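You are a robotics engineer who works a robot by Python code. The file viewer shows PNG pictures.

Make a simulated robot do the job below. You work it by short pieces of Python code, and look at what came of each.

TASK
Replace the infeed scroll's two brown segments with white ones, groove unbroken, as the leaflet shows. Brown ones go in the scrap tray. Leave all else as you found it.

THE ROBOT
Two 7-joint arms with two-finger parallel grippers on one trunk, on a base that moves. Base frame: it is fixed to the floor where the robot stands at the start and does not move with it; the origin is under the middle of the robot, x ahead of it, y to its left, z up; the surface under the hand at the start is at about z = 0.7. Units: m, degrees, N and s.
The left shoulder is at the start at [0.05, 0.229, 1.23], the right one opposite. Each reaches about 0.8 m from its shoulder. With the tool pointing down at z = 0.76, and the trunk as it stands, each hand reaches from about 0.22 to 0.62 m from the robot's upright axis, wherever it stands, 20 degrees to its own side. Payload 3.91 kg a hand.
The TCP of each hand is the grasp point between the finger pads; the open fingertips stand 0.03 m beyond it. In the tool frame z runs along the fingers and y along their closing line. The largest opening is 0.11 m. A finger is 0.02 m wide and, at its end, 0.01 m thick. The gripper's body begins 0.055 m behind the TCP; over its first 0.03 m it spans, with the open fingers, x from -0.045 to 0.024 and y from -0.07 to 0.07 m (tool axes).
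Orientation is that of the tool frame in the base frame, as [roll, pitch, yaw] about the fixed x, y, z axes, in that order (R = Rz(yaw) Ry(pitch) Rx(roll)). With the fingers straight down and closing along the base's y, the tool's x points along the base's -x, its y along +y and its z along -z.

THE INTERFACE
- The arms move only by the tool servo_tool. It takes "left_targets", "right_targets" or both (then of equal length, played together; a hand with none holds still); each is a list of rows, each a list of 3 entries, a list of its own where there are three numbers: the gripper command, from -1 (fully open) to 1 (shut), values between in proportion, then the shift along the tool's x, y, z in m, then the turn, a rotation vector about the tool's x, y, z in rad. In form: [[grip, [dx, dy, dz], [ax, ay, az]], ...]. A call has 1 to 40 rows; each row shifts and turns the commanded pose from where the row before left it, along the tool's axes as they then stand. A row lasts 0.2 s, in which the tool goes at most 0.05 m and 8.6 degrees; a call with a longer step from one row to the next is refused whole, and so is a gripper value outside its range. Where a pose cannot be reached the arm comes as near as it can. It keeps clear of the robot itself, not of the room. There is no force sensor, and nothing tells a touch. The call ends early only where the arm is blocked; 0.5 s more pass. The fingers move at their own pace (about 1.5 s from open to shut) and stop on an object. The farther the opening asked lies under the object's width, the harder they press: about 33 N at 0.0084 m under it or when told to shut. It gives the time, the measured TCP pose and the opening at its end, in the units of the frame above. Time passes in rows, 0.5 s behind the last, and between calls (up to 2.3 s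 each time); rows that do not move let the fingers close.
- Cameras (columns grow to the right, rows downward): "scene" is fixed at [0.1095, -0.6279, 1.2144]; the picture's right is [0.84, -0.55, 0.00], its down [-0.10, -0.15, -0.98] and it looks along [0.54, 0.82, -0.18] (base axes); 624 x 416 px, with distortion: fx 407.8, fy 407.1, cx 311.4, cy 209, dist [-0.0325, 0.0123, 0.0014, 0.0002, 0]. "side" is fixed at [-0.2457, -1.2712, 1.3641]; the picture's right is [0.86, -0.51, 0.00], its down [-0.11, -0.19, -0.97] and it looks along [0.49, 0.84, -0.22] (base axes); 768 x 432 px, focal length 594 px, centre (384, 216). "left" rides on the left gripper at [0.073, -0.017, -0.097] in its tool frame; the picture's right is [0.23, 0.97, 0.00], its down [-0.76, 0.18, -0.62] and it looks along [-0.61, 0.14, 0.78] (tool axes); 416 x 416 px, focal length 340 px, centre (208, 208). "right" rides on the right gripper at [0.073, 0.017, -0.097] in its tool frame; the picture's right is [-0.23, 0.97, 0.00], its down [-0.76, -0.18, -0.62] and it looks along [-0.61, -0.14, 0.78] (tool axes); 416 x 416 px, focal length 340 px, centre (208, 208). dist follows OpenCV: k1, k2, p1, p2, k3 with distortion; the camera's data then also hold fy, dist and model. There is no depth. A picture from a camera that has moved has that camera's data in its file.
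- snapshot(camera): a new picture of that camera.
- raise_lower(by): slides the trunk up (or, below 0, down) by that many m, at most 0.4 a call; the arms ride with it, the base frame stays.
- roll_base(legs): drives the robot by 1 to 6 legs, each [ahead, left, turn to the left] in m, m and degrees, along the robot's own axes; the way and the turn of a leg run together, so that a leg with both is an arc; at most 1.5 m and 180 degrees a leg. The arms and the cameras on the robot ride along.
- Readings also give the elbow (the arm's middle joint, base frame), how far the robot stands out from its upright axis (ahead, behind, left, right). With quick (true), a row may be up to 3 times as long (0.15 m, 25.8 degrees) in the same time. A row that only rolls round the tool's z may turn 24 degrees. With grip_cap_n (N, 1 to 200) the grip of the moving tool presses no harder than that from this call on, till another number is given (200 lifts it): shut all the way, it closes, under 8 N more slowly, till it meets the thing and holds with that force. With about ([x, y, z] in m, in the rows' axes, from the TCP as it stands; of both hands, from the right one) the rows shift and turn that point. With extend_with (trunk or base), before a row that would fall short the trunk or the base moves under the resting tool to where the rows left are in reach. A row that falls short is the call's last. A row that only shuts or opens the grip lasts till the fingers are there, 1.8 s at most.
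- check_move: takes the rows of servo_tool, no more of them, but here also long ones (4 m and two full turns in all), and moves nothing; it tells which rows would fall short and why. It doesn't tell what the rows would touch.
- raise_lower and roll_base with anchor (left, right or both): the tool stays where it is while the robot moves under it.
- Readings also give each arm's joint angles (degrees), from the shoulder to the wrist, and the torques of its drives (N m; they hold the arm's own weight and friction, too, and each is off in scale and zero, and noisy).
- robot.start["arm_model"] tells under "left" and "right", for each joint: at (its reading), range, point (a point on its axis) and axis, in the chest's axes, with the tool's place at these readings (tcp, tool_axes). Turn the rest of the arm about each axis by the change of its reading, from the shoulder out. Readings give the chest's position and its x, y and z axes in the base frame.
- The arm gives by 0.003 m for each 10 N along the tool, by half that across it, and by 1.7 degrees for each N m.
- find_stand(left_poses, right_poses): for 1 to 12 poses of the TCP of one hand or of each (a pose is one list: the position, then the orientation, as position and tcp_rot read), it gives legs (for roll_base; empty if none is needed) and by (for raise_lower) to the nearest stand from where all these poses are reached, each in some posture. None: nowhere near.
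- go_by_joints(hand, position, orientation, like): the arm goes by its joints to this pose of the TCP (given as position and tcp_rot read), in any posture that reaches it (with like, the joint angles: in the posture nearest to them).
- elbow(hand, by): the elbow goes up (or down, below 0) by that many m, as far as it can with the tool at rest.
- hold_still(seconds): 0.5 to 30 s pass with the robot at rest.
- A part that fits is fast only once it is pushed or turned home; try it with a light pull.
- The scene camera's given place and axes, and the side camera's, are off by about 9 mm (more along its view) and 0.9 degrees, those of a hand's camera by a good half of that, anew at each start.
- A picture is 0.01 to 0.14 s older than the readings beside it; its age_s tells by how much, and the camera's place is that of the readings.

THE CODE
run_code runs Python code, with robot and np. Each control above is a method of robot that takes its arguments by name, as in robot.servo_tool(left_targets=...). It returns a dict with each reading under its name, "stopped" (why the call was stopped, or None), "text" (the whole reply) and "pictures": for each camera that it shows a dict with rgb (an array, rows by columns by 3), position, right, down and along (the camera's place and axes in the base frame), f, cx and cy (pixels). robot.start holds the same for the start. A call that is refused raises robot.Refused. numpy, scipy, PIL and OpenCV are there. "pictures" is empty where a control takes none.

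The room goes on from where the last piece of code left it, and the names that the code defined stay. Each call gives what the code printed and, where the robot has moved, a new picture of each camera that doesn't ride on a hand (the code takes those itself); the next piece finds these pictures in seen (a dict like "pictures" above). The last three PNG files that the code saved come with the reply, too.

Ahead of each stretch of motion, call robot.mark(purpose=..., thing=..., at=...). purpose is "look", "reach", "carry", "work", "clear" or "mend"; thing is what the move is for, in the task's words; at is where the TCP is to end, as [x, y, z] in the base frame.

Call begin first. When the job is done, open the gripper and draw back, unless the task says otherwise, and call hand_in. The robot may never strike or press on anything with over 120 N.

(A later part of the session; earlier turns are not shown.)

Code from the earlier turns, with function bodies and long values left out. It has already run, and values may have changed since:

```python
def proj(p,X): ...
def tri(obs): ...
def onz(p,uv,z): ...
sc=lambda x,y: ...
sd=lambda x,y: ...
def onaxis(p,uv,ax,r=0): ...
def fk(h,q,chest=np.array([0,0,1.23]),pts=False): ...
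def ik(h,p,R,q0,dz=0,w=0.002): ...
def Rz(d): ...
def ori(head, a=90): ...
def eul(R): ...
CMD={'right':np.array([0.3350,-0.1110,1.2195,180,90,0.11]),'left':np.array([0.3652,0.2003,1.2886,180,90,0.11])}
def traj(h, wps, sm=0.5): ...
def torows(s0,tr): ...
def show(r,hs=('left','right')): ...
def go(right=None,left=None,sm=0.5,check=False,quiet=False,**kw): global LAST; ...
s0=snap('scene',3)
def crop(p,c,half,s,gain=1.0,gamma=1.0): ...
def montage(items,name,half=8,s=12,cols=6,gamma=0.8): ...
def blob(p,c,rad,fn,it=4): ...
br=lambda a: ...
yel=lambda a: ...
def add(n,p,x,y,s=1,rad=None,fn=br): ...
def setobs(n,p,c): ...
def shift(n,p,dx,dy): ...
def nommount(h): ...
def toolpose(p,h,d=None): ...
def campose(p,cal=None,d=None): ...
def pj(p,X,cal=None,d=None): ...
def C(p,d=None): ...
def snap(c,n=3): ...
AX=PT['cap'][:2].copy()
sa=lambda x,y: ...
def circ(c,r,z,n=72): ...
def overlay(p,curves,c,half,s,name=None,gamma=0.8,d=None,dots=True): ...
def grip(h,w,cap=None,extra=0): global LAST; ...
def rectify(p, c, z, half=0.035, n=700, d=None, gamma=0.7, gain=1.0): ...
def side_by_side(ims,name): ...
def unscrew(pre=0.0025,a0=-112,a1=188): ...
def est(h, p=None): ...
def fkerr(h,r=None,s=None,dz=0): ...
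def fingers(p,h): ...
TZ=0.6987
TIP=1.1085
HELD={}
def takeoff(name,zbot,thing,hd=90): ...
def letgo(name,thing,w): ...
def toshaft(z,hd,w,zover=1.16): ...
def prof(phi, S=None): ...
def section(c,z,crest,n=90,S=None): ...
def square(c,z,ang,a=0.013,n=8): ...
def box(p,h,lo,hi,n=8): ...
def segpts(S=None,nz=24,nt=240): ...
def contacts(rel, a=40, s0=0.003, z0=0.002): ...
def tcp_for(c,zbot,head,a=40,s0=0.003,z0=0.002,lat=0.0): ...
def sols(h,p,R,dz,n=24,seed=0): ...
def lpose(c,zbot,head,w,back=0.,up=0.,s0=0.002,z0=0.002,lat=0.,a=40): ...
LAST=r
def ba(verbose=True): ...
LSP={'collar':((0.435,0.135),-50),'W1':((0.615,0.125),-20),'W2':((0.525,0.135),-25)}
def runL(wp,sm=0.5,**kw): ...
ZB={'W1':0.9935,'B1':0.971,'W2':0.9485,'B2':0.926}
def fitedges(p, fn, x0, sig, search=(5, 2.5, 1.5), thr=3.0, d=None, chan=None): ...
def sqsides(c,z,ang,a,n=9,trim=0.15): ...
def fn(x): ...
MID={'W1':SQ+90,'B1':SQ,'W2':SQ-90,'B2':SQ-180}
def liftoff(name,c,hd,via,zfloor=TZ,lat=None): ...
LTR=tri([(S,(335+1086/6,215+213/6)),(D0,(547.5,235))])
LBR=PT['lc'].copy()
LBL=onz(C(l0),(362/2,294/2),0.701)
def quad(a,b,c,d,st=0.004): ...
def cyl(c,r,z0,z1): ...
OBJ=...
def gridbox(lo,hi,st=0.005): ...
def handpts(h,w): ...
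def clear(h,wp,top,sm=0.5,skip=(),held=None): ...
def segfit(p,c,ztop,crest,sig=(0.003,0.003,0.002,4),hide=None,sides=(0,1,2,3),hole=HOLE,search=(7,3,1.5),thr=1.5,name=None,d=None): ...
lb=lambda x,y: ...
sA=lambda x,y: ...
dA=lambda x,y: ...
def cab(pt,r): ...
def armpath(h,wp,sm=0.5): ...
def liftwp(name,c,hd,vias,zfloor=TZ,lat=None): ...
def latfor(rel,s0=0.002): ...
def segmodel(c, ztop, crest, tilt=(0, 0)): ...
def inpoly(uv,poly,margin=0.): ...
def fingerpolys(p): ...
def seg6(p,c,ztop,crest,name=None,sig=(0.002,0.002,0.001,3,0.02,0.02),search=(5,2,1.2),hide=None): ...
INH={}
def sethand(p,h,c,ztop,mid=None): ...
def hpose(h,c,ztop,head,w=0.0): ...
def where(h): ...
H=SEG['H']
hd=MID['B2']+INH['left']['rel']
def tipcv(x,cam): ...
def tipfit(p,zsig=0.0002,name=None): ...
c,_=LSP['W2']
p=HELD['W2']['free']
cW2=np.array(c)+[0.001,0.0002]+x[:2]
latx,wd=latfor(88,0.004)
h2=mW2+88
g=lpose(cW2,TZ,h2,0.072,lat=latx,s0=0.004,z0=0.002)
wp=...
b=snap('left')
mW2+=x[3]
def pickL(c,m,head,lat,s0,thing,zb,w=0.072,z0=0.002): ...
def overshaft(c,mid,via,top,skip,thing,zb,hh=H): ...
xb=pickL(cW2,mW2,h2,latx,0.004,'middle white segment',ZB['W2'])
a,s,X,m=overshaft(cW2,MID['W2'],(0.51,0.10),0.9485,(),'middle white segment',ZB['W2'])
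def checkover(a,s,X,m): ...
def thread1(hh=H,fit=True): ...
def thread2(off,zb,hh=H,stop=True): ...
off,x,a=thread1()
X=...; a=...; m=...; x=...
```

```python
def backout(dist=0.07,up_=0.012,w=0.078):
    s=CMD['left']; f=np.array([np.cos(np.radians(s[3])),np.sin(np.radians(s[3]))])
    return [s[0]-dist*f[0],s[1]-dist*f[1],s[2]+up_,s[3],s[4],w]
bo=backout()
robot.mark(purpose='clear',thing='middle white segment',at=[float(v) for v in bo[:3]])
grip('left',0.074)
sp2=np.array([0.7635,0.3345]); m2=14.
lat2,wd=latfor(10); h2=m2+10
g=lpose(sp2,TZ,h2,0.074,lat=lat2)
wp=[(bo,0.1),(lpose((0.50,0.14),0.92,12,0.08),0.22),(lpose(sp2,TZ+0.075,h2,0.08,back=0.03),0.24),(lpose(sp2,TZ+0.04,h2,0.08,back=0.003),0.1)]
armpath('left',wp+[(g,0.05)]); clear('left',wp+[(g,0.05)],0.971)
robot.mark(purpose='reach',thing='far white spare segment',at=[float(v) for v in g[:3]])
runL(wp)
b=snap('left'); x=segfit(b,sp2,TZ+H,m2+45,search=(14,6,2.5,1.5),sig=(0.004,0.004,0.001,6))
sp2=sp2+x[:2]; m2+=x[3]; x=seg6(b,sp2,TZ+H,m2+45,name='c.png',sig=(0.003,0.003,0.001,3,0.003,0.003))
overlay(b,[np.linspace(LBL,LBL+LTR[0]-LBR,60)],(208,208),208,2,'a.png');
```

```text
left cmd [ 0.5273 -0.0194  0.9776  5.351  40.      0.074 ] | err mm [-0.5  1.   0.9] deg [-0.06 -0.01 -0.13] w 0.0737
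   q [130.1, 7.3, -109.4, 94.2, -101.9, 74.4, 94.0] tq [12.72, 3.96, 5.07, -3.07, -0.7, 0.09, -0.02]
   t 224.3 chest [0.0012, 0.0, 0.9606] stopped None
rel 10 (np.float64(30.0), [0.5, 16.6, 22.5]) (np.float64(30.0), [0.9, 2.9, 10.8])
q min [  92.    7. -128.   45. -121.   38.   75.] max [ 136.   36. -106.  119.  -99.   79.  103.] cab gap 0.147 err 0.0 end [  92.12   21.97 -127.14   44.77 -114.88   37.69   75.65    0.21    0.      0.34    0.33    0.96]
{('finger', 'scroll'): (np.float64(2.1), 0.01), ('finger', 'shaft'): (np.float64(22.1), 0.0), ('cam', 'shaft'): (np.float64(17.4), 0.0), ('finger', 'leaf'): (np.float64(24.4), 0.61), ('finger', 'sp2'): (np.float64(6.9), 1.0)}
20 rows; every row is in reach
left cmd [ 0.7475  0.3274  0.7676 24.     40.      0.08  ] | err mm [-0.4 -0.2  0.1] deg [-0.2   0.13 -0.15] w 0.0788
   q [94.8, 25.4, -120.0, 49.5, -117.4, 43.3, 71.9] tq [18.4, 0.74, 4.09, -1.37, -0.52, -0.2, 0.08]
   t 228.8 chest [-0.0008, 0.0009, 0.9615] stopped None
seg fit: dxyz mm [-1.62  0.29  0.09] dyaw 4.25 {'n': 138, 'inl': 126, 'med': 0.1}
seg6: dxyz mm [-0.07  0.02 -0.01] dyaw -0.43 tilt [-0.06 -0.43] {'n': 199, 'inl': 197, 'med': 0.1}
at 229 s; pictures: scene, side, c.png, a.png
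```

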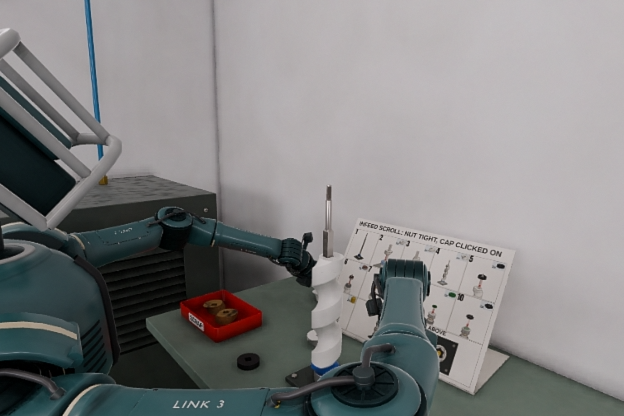

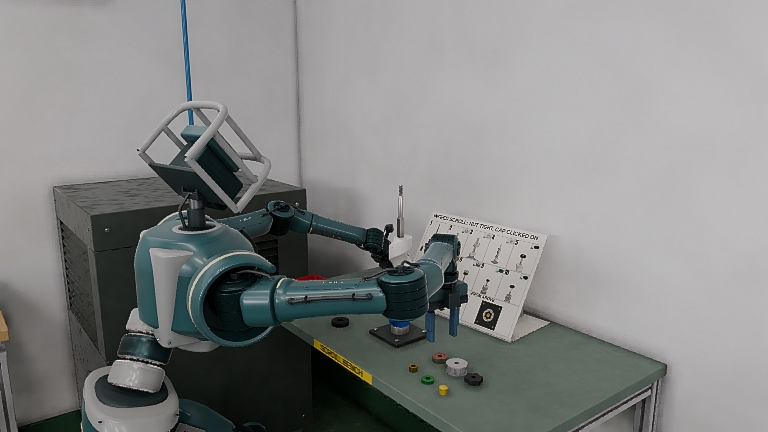

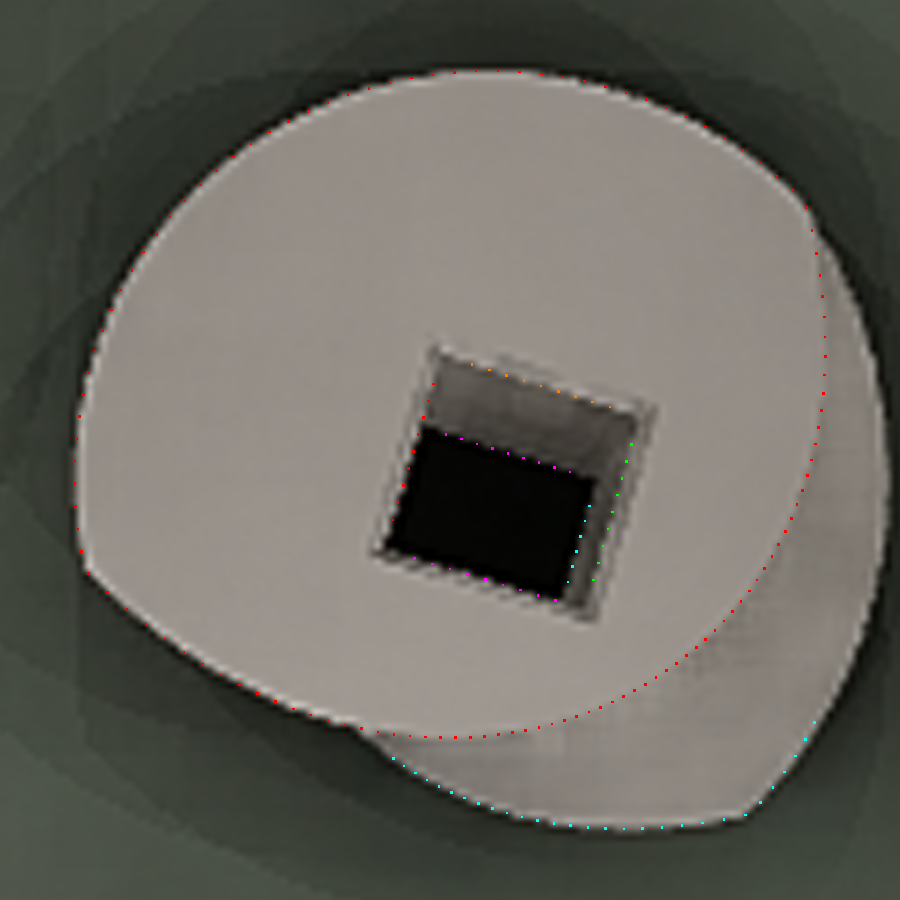

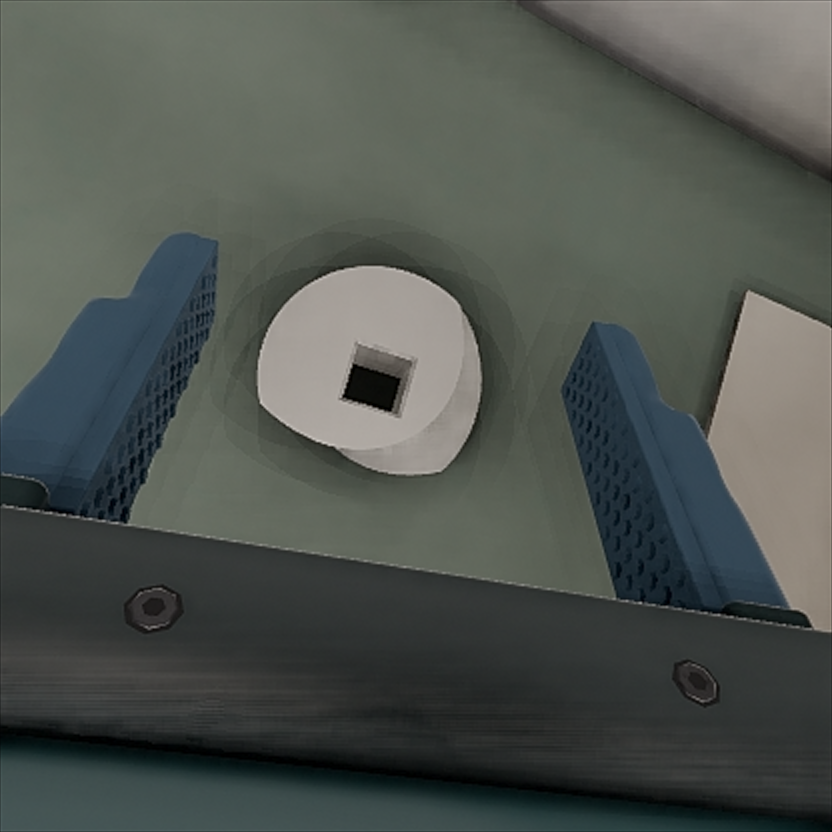

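```python
sp2=sp2+x[:2]; m2+=x[3]; h2=m2+9.6
clear('left',[(lpose(sp2,TZ,h2,0.074),0.05)],0.971,skip=('sp2',))
xb=pickL(sp2,m2,h2,0.0,0.002,'far white spare segment',ZB['B1'],w=0.074,z0=0.0015)
assert np.abs(xb[4:]).max()<0.035
OBJ.pop('sp2')
hd=MID['B1']+INH['left']['rel']; print(hd)
wp=[(hpose('left',sp2+[-0.005,0],TZ+H+0.06,h2),0.1),(hpose('left',(0.64,0.27),0.96,h2-3),0.24),(hpose('left',(0.545,0.11),TIP+H+0.015,hd),0.24,36),(hpose('left',AX+[0,0.02],TIP+H+0.025,hd),0.18,36),(hpose('left',AX,TIP+H+0.008,hd),0.06)]
o=armpath('left',wp); clear('left',wp,0.971,held=0.059)
robot.mark(purpose='carry',thing='far white spare segment',at=[float(v) for v in hpose('left',AX,ZB['B1']+H,hd)[:3]])
runL(wp)
a=snap('left'); s=snap('scene'); X,m=where('left'); x=checkover(a,s,X,m)
```

```text
{}
left cmd [ 0.7489  0.3281  0.7271 27.4179 40.      0.074 ] | err mm [0.2 1.9 0.6] deg [ 0.16 -0.03 -0.06] w 0.075
   q [89.6, 21.9, -120.5, 43.5, -120.1, 42.6, 77.0] tq [17.52, -0.4, 3.57, -1.95, -0.41, -0.31, 0.03]
   t 230.5 chest [-0.0008, 0.0009, 0.9615] stopped None
left cmd [ 0.7489  0.3281  0.7271 27.4179 40.      0.    ] | err mm [0.2 1.7 0.5] deg [ 0.16 -0.03 -0.06] w 0.0586
   q [89.6, 21.9, -120.5, 43.4, -120.2, 42.6, 77.0] tq [17.85, 0.31, 3.41, -1.64, -0.5, -0.18, 0.06]
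   t 231.5 chest [-0.0008, 0.0009, 0.9615] stopped None
seg6: dxyz mm [-0.43 -0.24 -0.48] dyaw -0.52 tilt [-0.21 -0.15] {'n': 195, 'inl': 191, 'med': 0.1}
in hand {'p': array([0.0041, 0.    , 0.0149]), 'rel': np.float64(10.119117138695849)}
17.519117138695847
q min [  90.   -2. -120.   44. -120.   43.   74.] max [140.  37. -99.  90. -91.  94.  79.] cab gap 0.143 err 0.0 end [138.27  -1.91 -99.59  63.21 -91.62  93.37  76.57   0.37   0.     0.26   0.2    1.19]
{('finger', 'shaft'): (np.float64(23.6), 0.87)}
21 rows; every row is in reach
left cmd [ 0.5254 -0.0175  1.1454 17.5191 40.      0.    ] | err mm [-0.4 -1.5  0.7] deg [-0.06  0.19  0.28] w 0.0586
   q [138.4, -2.2, -99.8, 62.7, -91.3, 93.4, 76.5] tq [11.85, 5.31, 3.21, -2.85, -0.85, -0.24, 0.07]
   t 236.2 chest [0.0002, 0.0007, 0.9597] stopped None
seg6: dxyz mm [ 0.09  0.05 -0.2 ] dyaw -0.33 tilt [-0.71 -0.3 ] {'n': 185, 'inl': 169, 'med': 0.15}
at 236 s; pictures: scene, side, c.png, a.png
```

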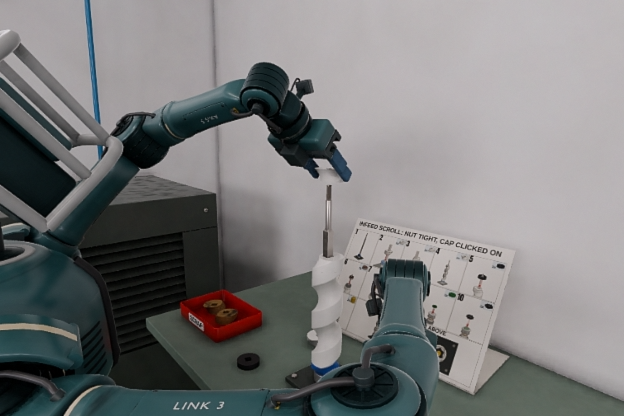

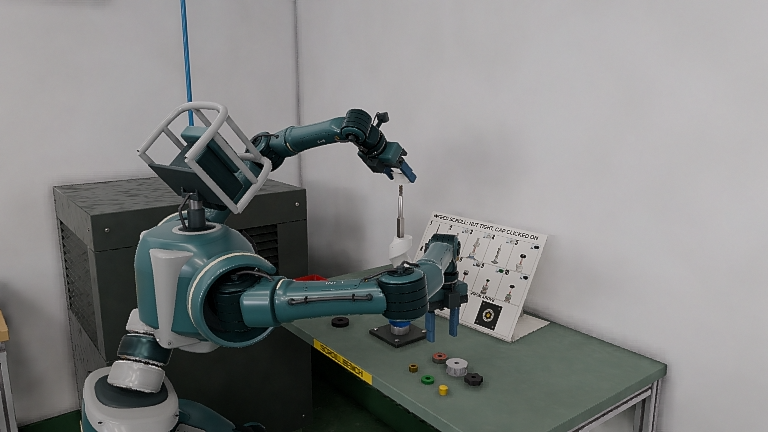

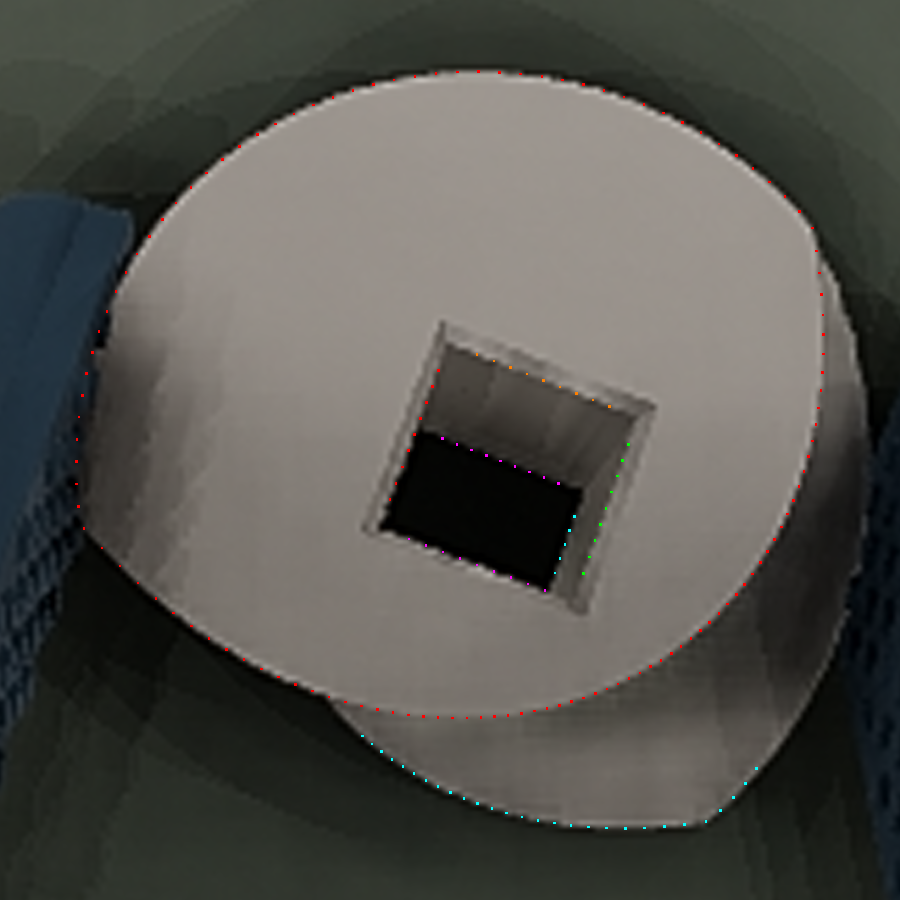

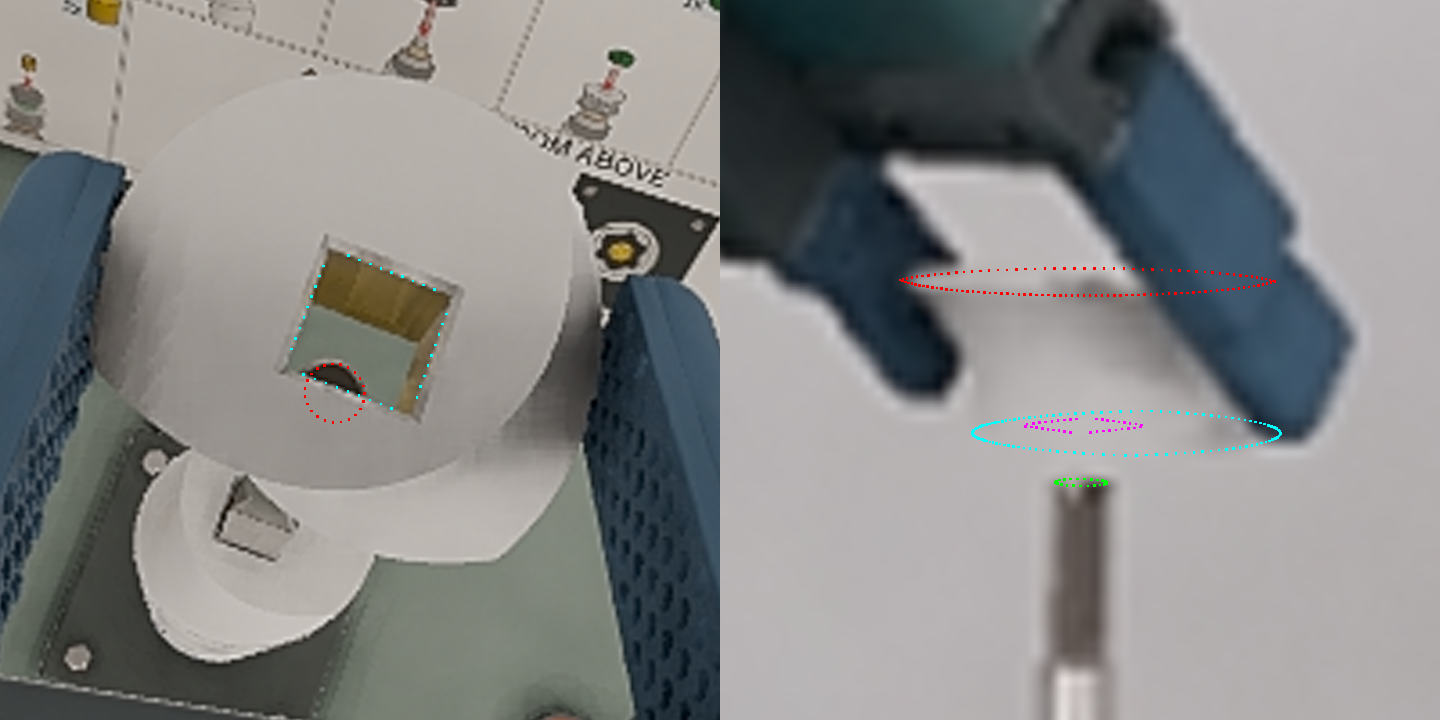

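```python
CMD['left'][1]-=0.0004
off,x,a=thread1()
if np.linalg.norm(off)<0.0013 and abs(x[3])<1.2:
    a=thread2(off,ZB['B1']); X,m=where('left'); x=seg6(a,X[:2],X[2],m+45,hide=0.0095)
```

```text
left cmd [ 0.5254 -0.0175  1.0629 17.5191 40.      0.    ] | err mm [1.7 1.6 0.1] deg [-0.06  0.19  0.38] w 0.0586
   q [134.4, 1.4, -104.0, 78.0, -94.1, 88.5, 89.3] tq [12.22, 4.82, 4.02, -2.97, -0.87, -0.04, 0.08]
   t 238.6 chest [0.0006, -0.0002, 0.9604] stopped None
tip fit mm [-1.03 -0.3  -0.26] {'n': 68, 'inl': 62, 'med': 0.13}
seg6: dxyz mm [0.09 0.07 0.  ] dyaw -0.07 tilt [-0.83  0.02] {'n': 146, 'inl': 134, 'med': 0.13}
part - shaft mm [1.1229 0.3727] yaw -0.0711401185087
left cmd [ 0.5254 -0.0175  0.9994 17.5191 40.      0.    ] | err mm [-1.9 -0.6  0.9] deg [-0.03 -0.11  0.3 ] w 0.0586
   q [130.3, 2.1, -107.1, 86.0, -98.4, 85.7, 98.3] tq [10.74, 3.72, 3.57, -1.94, -0.48, 0.01, 0.11]
   t 240.9 chest [0.0005, -0.0002, 0.9604] stopped None
seg6: dxyz mm [ 0.08  0.1  -0.12] dyaw -0.4 tilt [-0.82 -0.24] {'n': 118, 'inl': 108, 'med': 0.15}
at 241 s; pictures: scene, side, b.png, a.png
```

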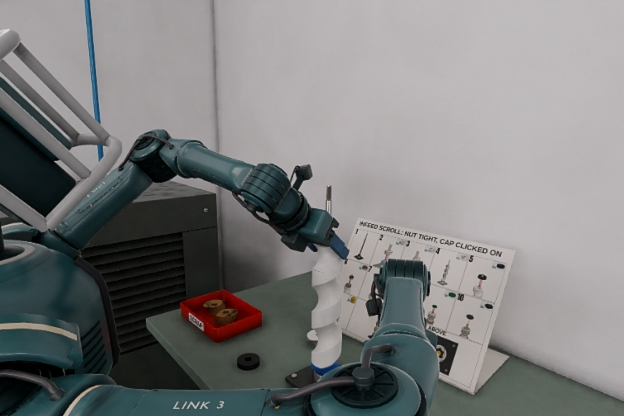

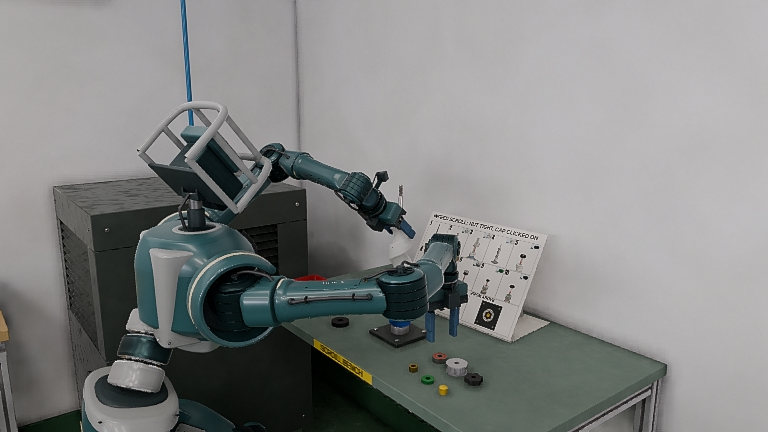

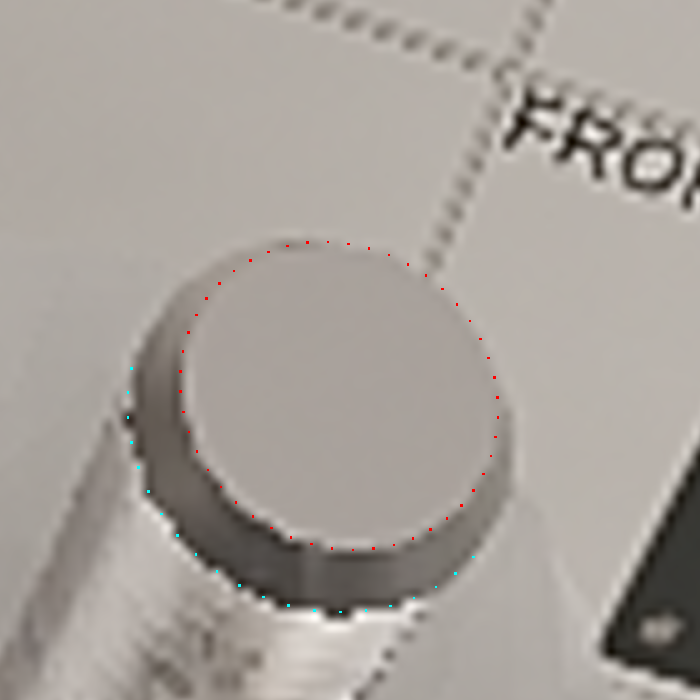

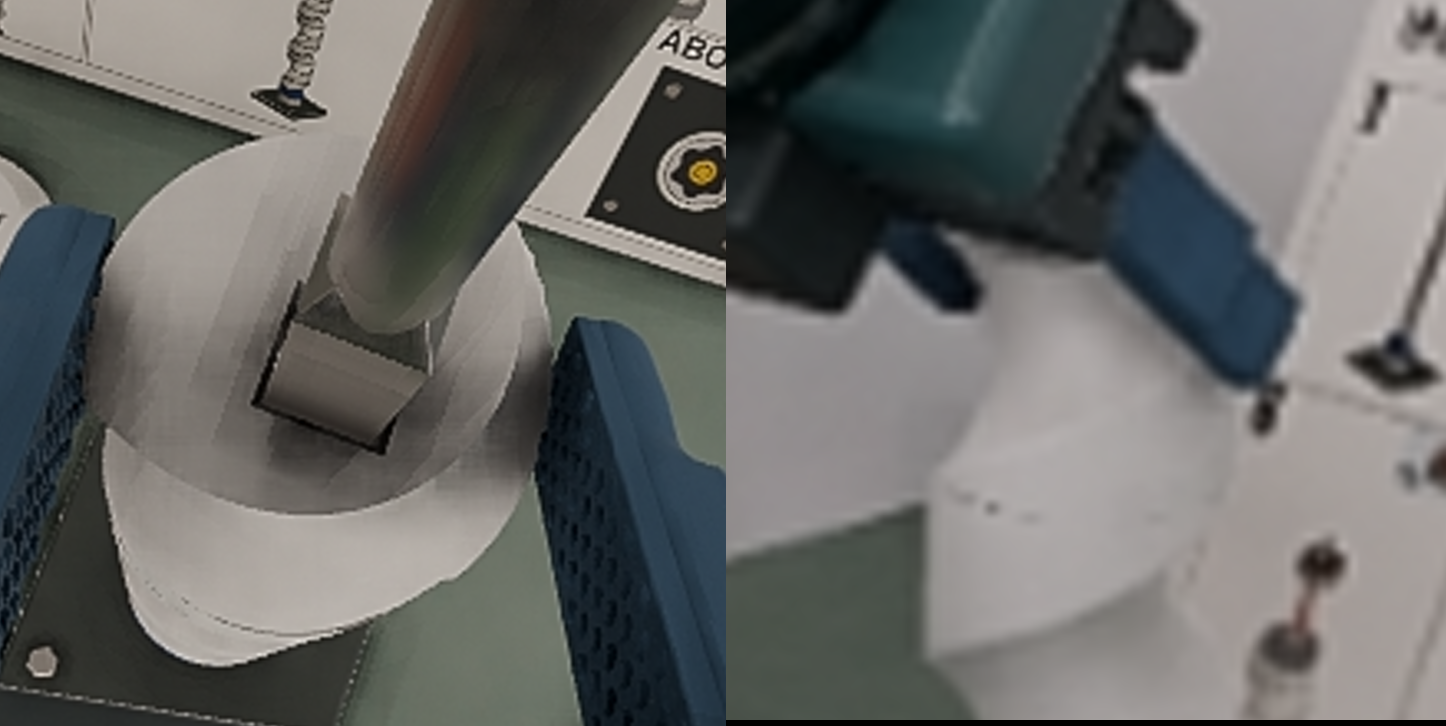

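```python
bo=backout(w=0.08)
robot.mark(purpose='clear',thing='far white spare segment',at=[float(v) for v in bo[:3]])
grip('left',0.076)
c,_=LSP['W1']; p=HELD['W1']['free']; x=seg6(p,c,TZ+H,MID['W1']+45-17)
cW1=np.array(c)+x[:2]; mW1=MID['W1']-17+x[3]; print(cW1,mW1)
latx=HELD['W1']['lat']; h2=mW1-100.4
g=lpose(cW1,TZ,h2,0.072,lat=latx)
wp=[(bo,0.1),(lpose((0.49,0.10),0.93,-5,0.078),0.2),(lpose(cW1,TZ+0.08,h2,0.078,back=0.015,lat=latx),0.24),(lpose(cW1,TZ+0.04,h2,0.078,back=0.003,lat=latx),0.1)]
armpath('left',wp+[(g,0.05)]); clear('left',wp+[(g,0.05)],0.9935)
robot.mark(purpose='reach',thing='top white segment',at=[float(v) for v in g[:3]])
runL(wp)
b=snap('left'); x=seg6(b,cW1,TZ+H,mW1+45,name='c.png',search=(8,3,1.5),sig=(0.003,0.003,0.001,3,0.003,0.003))
s=snap('scene'); side_by_side([crop(s0,(327,270),45,8),crop(s,(327,270),45,8)],'a.png')
```

```text
left cmd [ 0.5254 -0.0175  0.9994 17.5191 40.      0.076 ] | err mm [-1.1  0.2 -0.6] deg [-0.03 -0.11  0.2 ] w 0.0765
   q [130.2, 2.1, -107.3, 86.3, -98.6, 85.6, 98.6] tq [12.27, 4.26, 4.37, -2.88, -0.72, 0.08, 0.04]
   t 241.7 chest [0.0006, -0.0002, 0.9604] stopped None
seg6: dxyz mm [-0.41  0.04  0.36] dyaw 0.6 tilt [-0.47 -0.32] {'n': 174, 'inl': 166, 'med': 0.12}
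[0.6146 0.125 ] 81.00451796854377
q min [  97.    1. -121.   87. -144.   35.   74.] max [ 134.   41. -103.  122.  -95.   90.  104.] cab gap 0.115 err 0.0 end [  97.07   36.97 -120.09   97.61 -144.47   35.18   79.18    0.13    0.      0.31    0.4     0.98]
{('finger', 'scroll'): (np.float64(7.3), 0.33), ('finger', 'W1'): (np.float64(2.0), 0.97)}
16 rows; every row is in reach
left cmd [  0.5994   0.1349   0.7676 -19.3955  40.       0.078 ] | err mm [0.2 0.  0.6] deg [ 0.05 -0.23 -0.05] w 0.0785
   q [103.6, 38.2, -120.8, 100.8, -137.1, 36.4, 75.2] tq [14.01, 0.18, 6.38, 0.12, -0.46, -0.17, 0.05]
   t 245.4 chest [-0.0004, 0.0003, 0.9578] stopped None
seg6: dxyz mm [ 0.79  0.46 -0.55] dyaw -0.35 tilt [-0.41 -0.43] {'n': 156, 'inl': 149, 'med': 0.08}
at 245 s; pictures: scene, side, c.png, a.png
```

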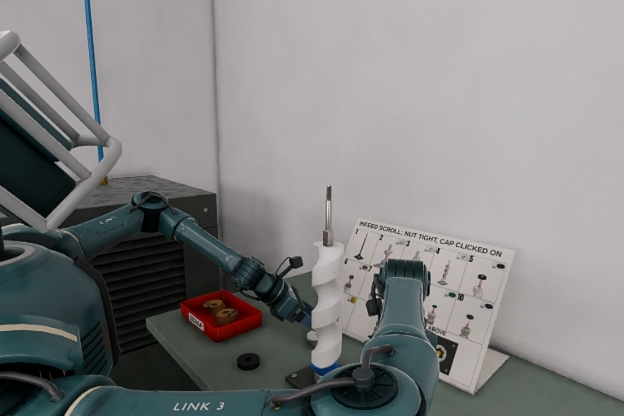

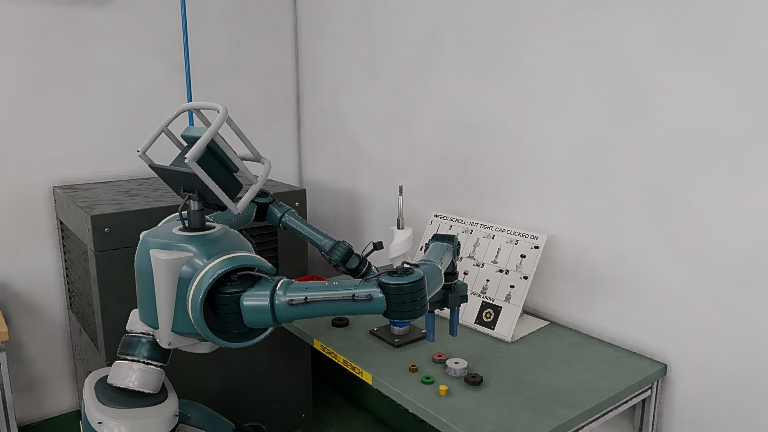

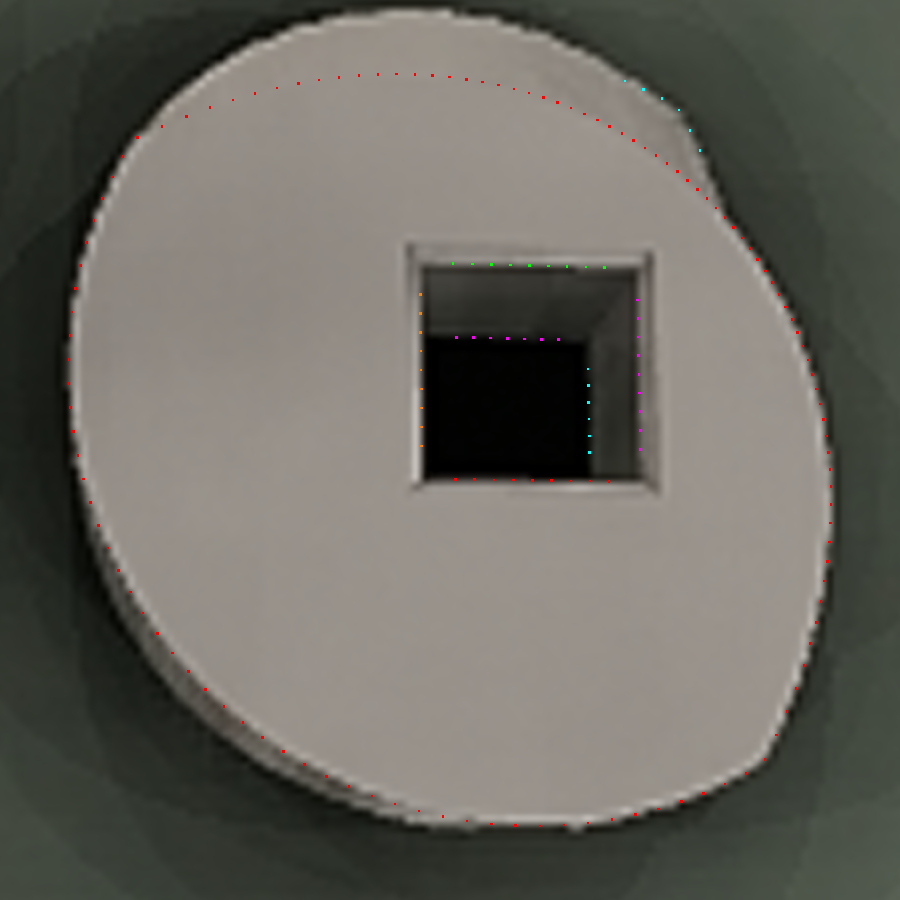

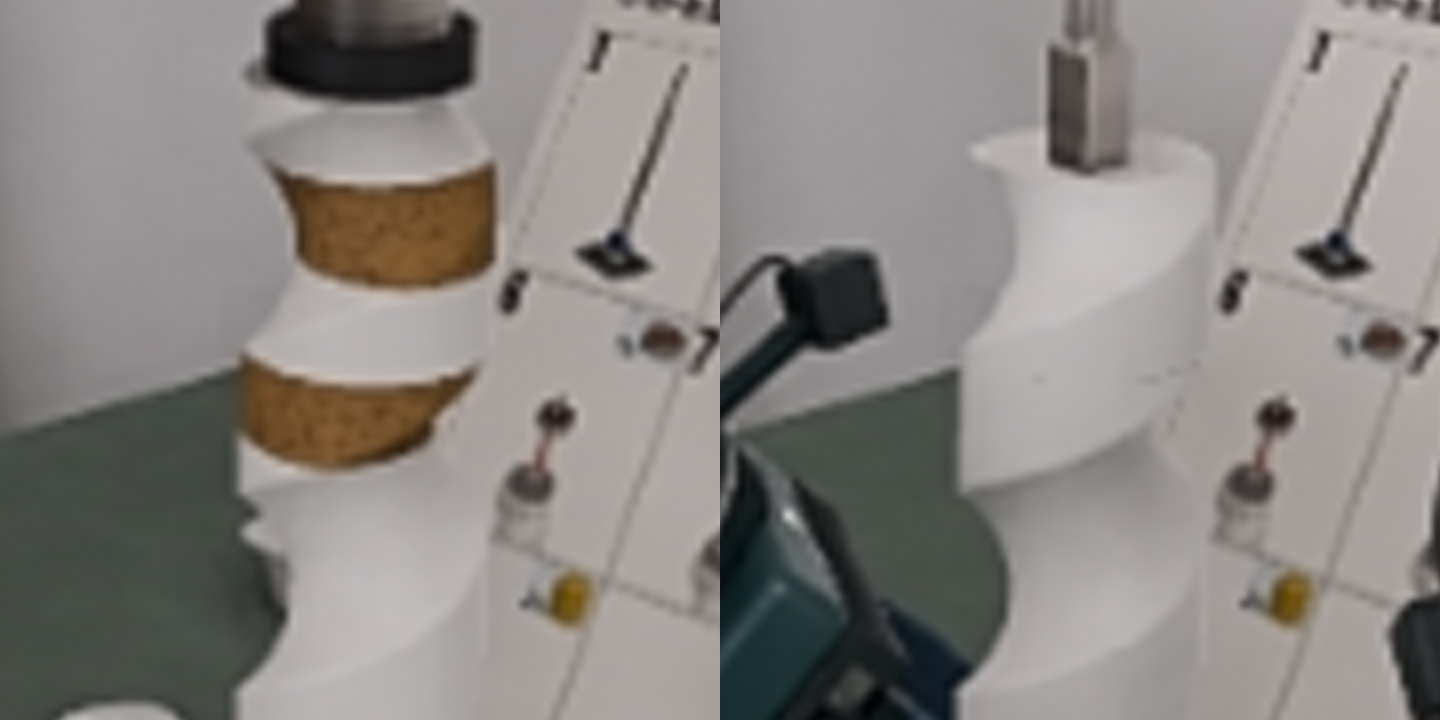

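```python
cW1=cW1+x[:2]; mW1+=x[3]
xb=pickL(cW1,mW1,h2,latx,0.002,'top white segment',ZB['W1'])
assert np.abs(xb[4:]).max()<0.035
OBJ.pop('W1')
a,s,X,m=overshaft(cW1,MID['W1'],(0.575,0.10),0.9935,(),'top white segment',ZB['W1'])
x=checkover(a,s,X,m)
```

```text
left cmd [  0.6031   0.1343   0.7276 -19.3955  40.       0.072 ] | err mm [-0.9  0.1  0.8] deg [0.09 0.07 0.07] w 0.0732
   q [97.1, 37.1, -120.0, 97.7, -144.4, 35.2, 79.0] tq [14.17, -0.51, 6.3, 0.19, -0.5, -0.23, 0.11]
   t 246.9 chest [-0.0003, 0.0008, 0.9598] stopped None
left cmd [  0.6031   0.1343   0.7276 -19.3955  40.       0.    ] | err mm [-0.9 -0.   0.9] deg [0.15 0.05 0.05] w 0.0499
   q [97.1, 37.1, -120.0, 97.7, -144.4, 35.2, 79.0] tq [14.04, -0.14, 6.01, 0.42, -0.41, -0.16, 0.11]
   t 248.1 chest [-0.0003, 0.0008, 0.9598] stopped None
seg6: dxyz mm [ 0.29 -0.42 -1.02] dyaw -0.15 tilt [-0.33 -0.46] {'n': 169, 'inl': 155, 'med': 0.14}
in hand {'p': array([0.0039, 0.0045, 0.0163]), 'rel': np.float64(-99.90269826372352)}
q min [  98.    9. -121.   75. -144.   35.   53.] max [ 142.   38. -103.  103.  -84.   77.   79.] cab gap 0.125 err 0.0 end [ 141.83    9.08 -102.78   75.64  -84.23   76.63   64.05    0.32    0.      0.24    0.26    1.2 ]
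{('finger', 'shaft'): (np.float64(19.3), 0.93)}
19 rows; every row is in reach
left cmd [ 0.5241 -0.008   1.1465 -2.5027 40.      0.    ] | err mm [-1.   0.1  0.2] deg [-0.13 -0.09 -0.25] w 0.0499
   q [143.5, 9.0, -105.1, 76.3, -82.3, 74.8, 64.2] tq [12.04, 3.92, 3.82, -3.33, -0.75, -0.35, 0.12]
   t 252.3 chest [-0.0003, 0.0008, 0.9602] stopped None
seg6: dxyz mm [ 0.11 -0.05 -0.13] dyaw -0.16 tilt [-0.22 -0.79] {'n': 165, 'inl': 136, 'med': 0.16}
at 252 s; pictures: scene, side, c.png, a.png
```

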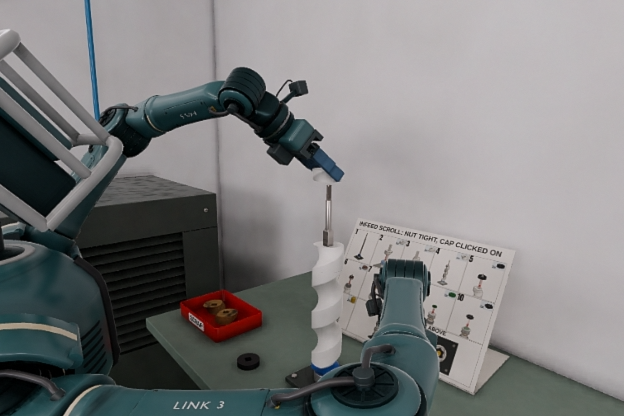

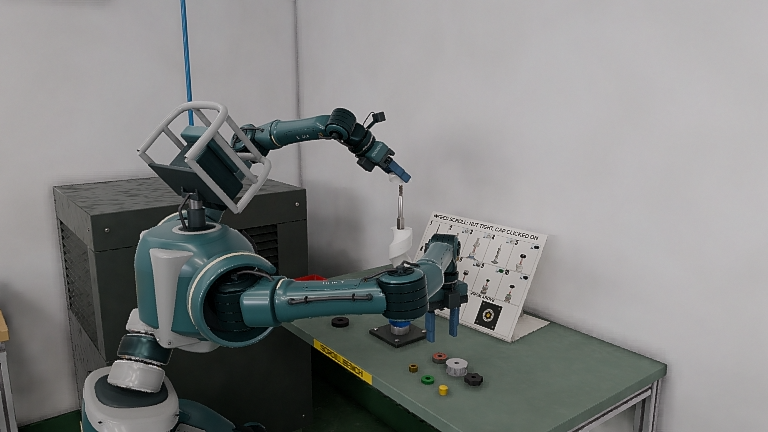

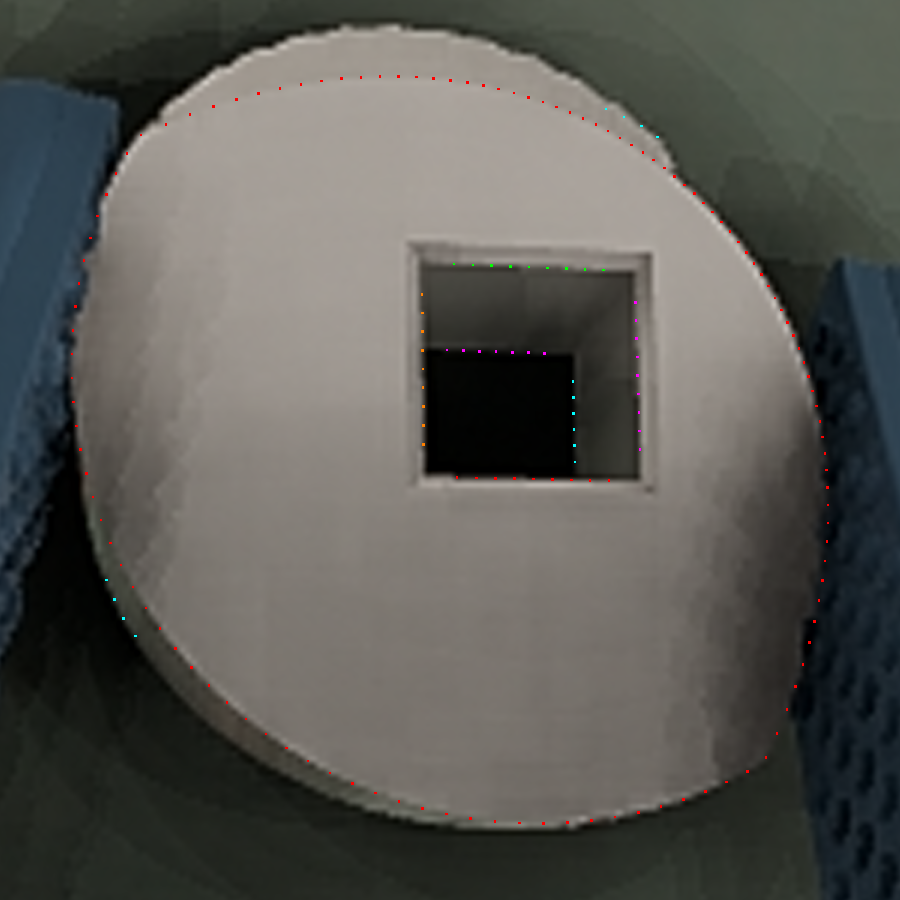

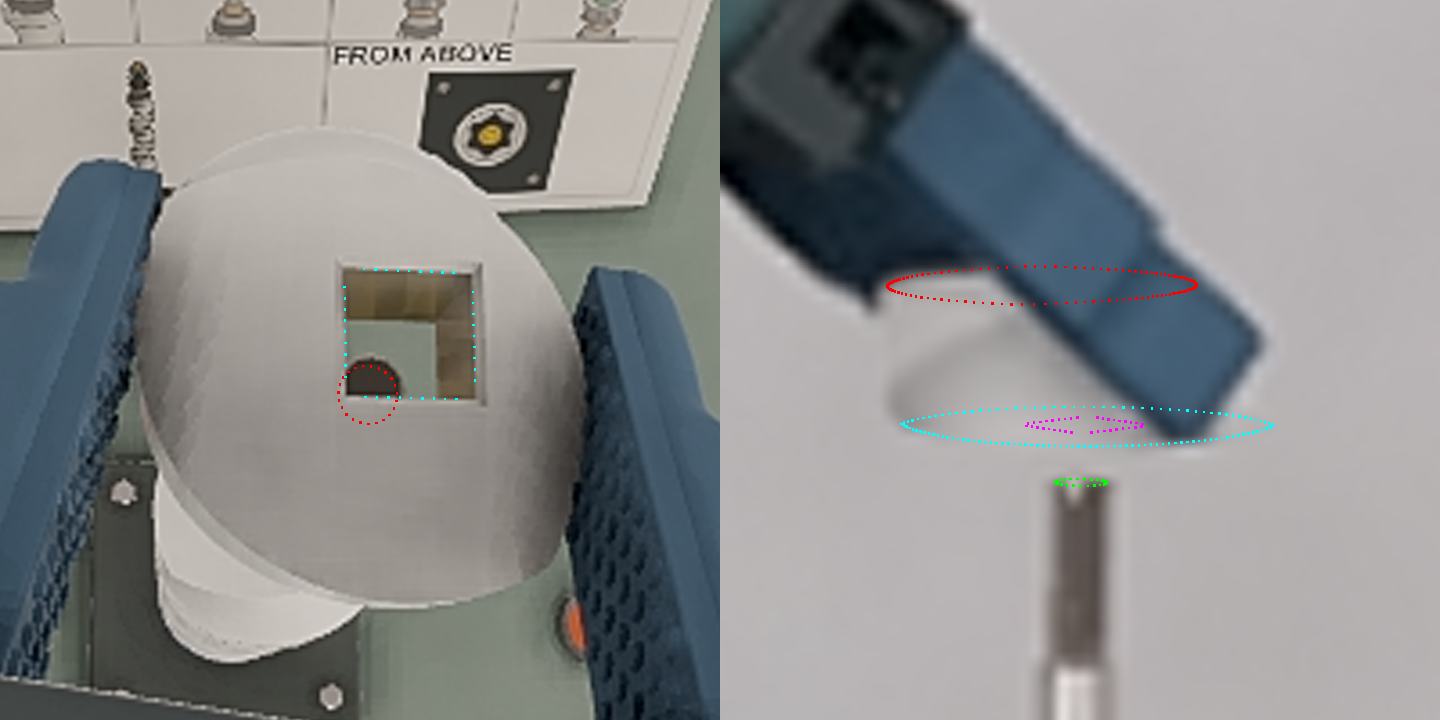

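```python
off,x,a=thread1()
if np.linalg.norm(off)<0.0013 and abs(x[3])<1.2:
    a=thread2(off,ZB['W1']); X,m=where('left'); x=seg6(a,X[:2],X[2],m+45,hide=0.008); xt=tipfit(a)
```

```text
left cmd [ 0.5241 -0.008   1.064  -2.5027 40.      0.    ] | err mm [-0.8 -0.2 -0.5] deg [-0.13 -0.09 -0.25] w 0.0496
   q [139.8, 11.6, -109.1, 90.1, -89.9, 68.8, 76.8] tq [11.68, 3.7, 4.28, -3.67, -0.77, -0.22, 0.1]
   t 254.8 chest [-0.0003, 0.0008, 0.9602] stopped None
tip fit mm [ 0.68 -0.24  0.83] {'n': 60, 'inl': 56, 'med': 0.1}
seg6: dxyz mm [ 0.11 -0.04 -0.18] dyaw -0.19 tilt [-0.08  0.01] {'n': 111, 'inl': 91, 'med': 0.22}
part - shaft mm [-0.5719  0.1966] yaw -0.1855419591517969
left cmd [ 0.5241 -0.008   1.023  -2.5027 40.      0.    ] | err mm [-0.5 -0.3  0. ] deg [-0.13 -0.09 -0.25] w 0.0496
   q [138.2, 11.6, -112.2, 95.0, -93.9, 65.7, 82.9] tq [11.07, 2.69, 4.21, -2.98, -0.63, -0.14, 0.1]
   t 256.8 chest [-0.0003, 0.0008, 0.9598] stopped None
seg6: dxyz mm [ 0.12 -0.   -0.2 ] dyaw -0.2 tilt [-0.12  0.13] {'n': 108, 'inl': 92, 'med': 0.19}
tip fit mm [-0.81  0.72 -0.19] {'n': 22, 'inl': 14, 'med': 0.35}
at 257 s; pictures: scene, side, b.png, a.png
```

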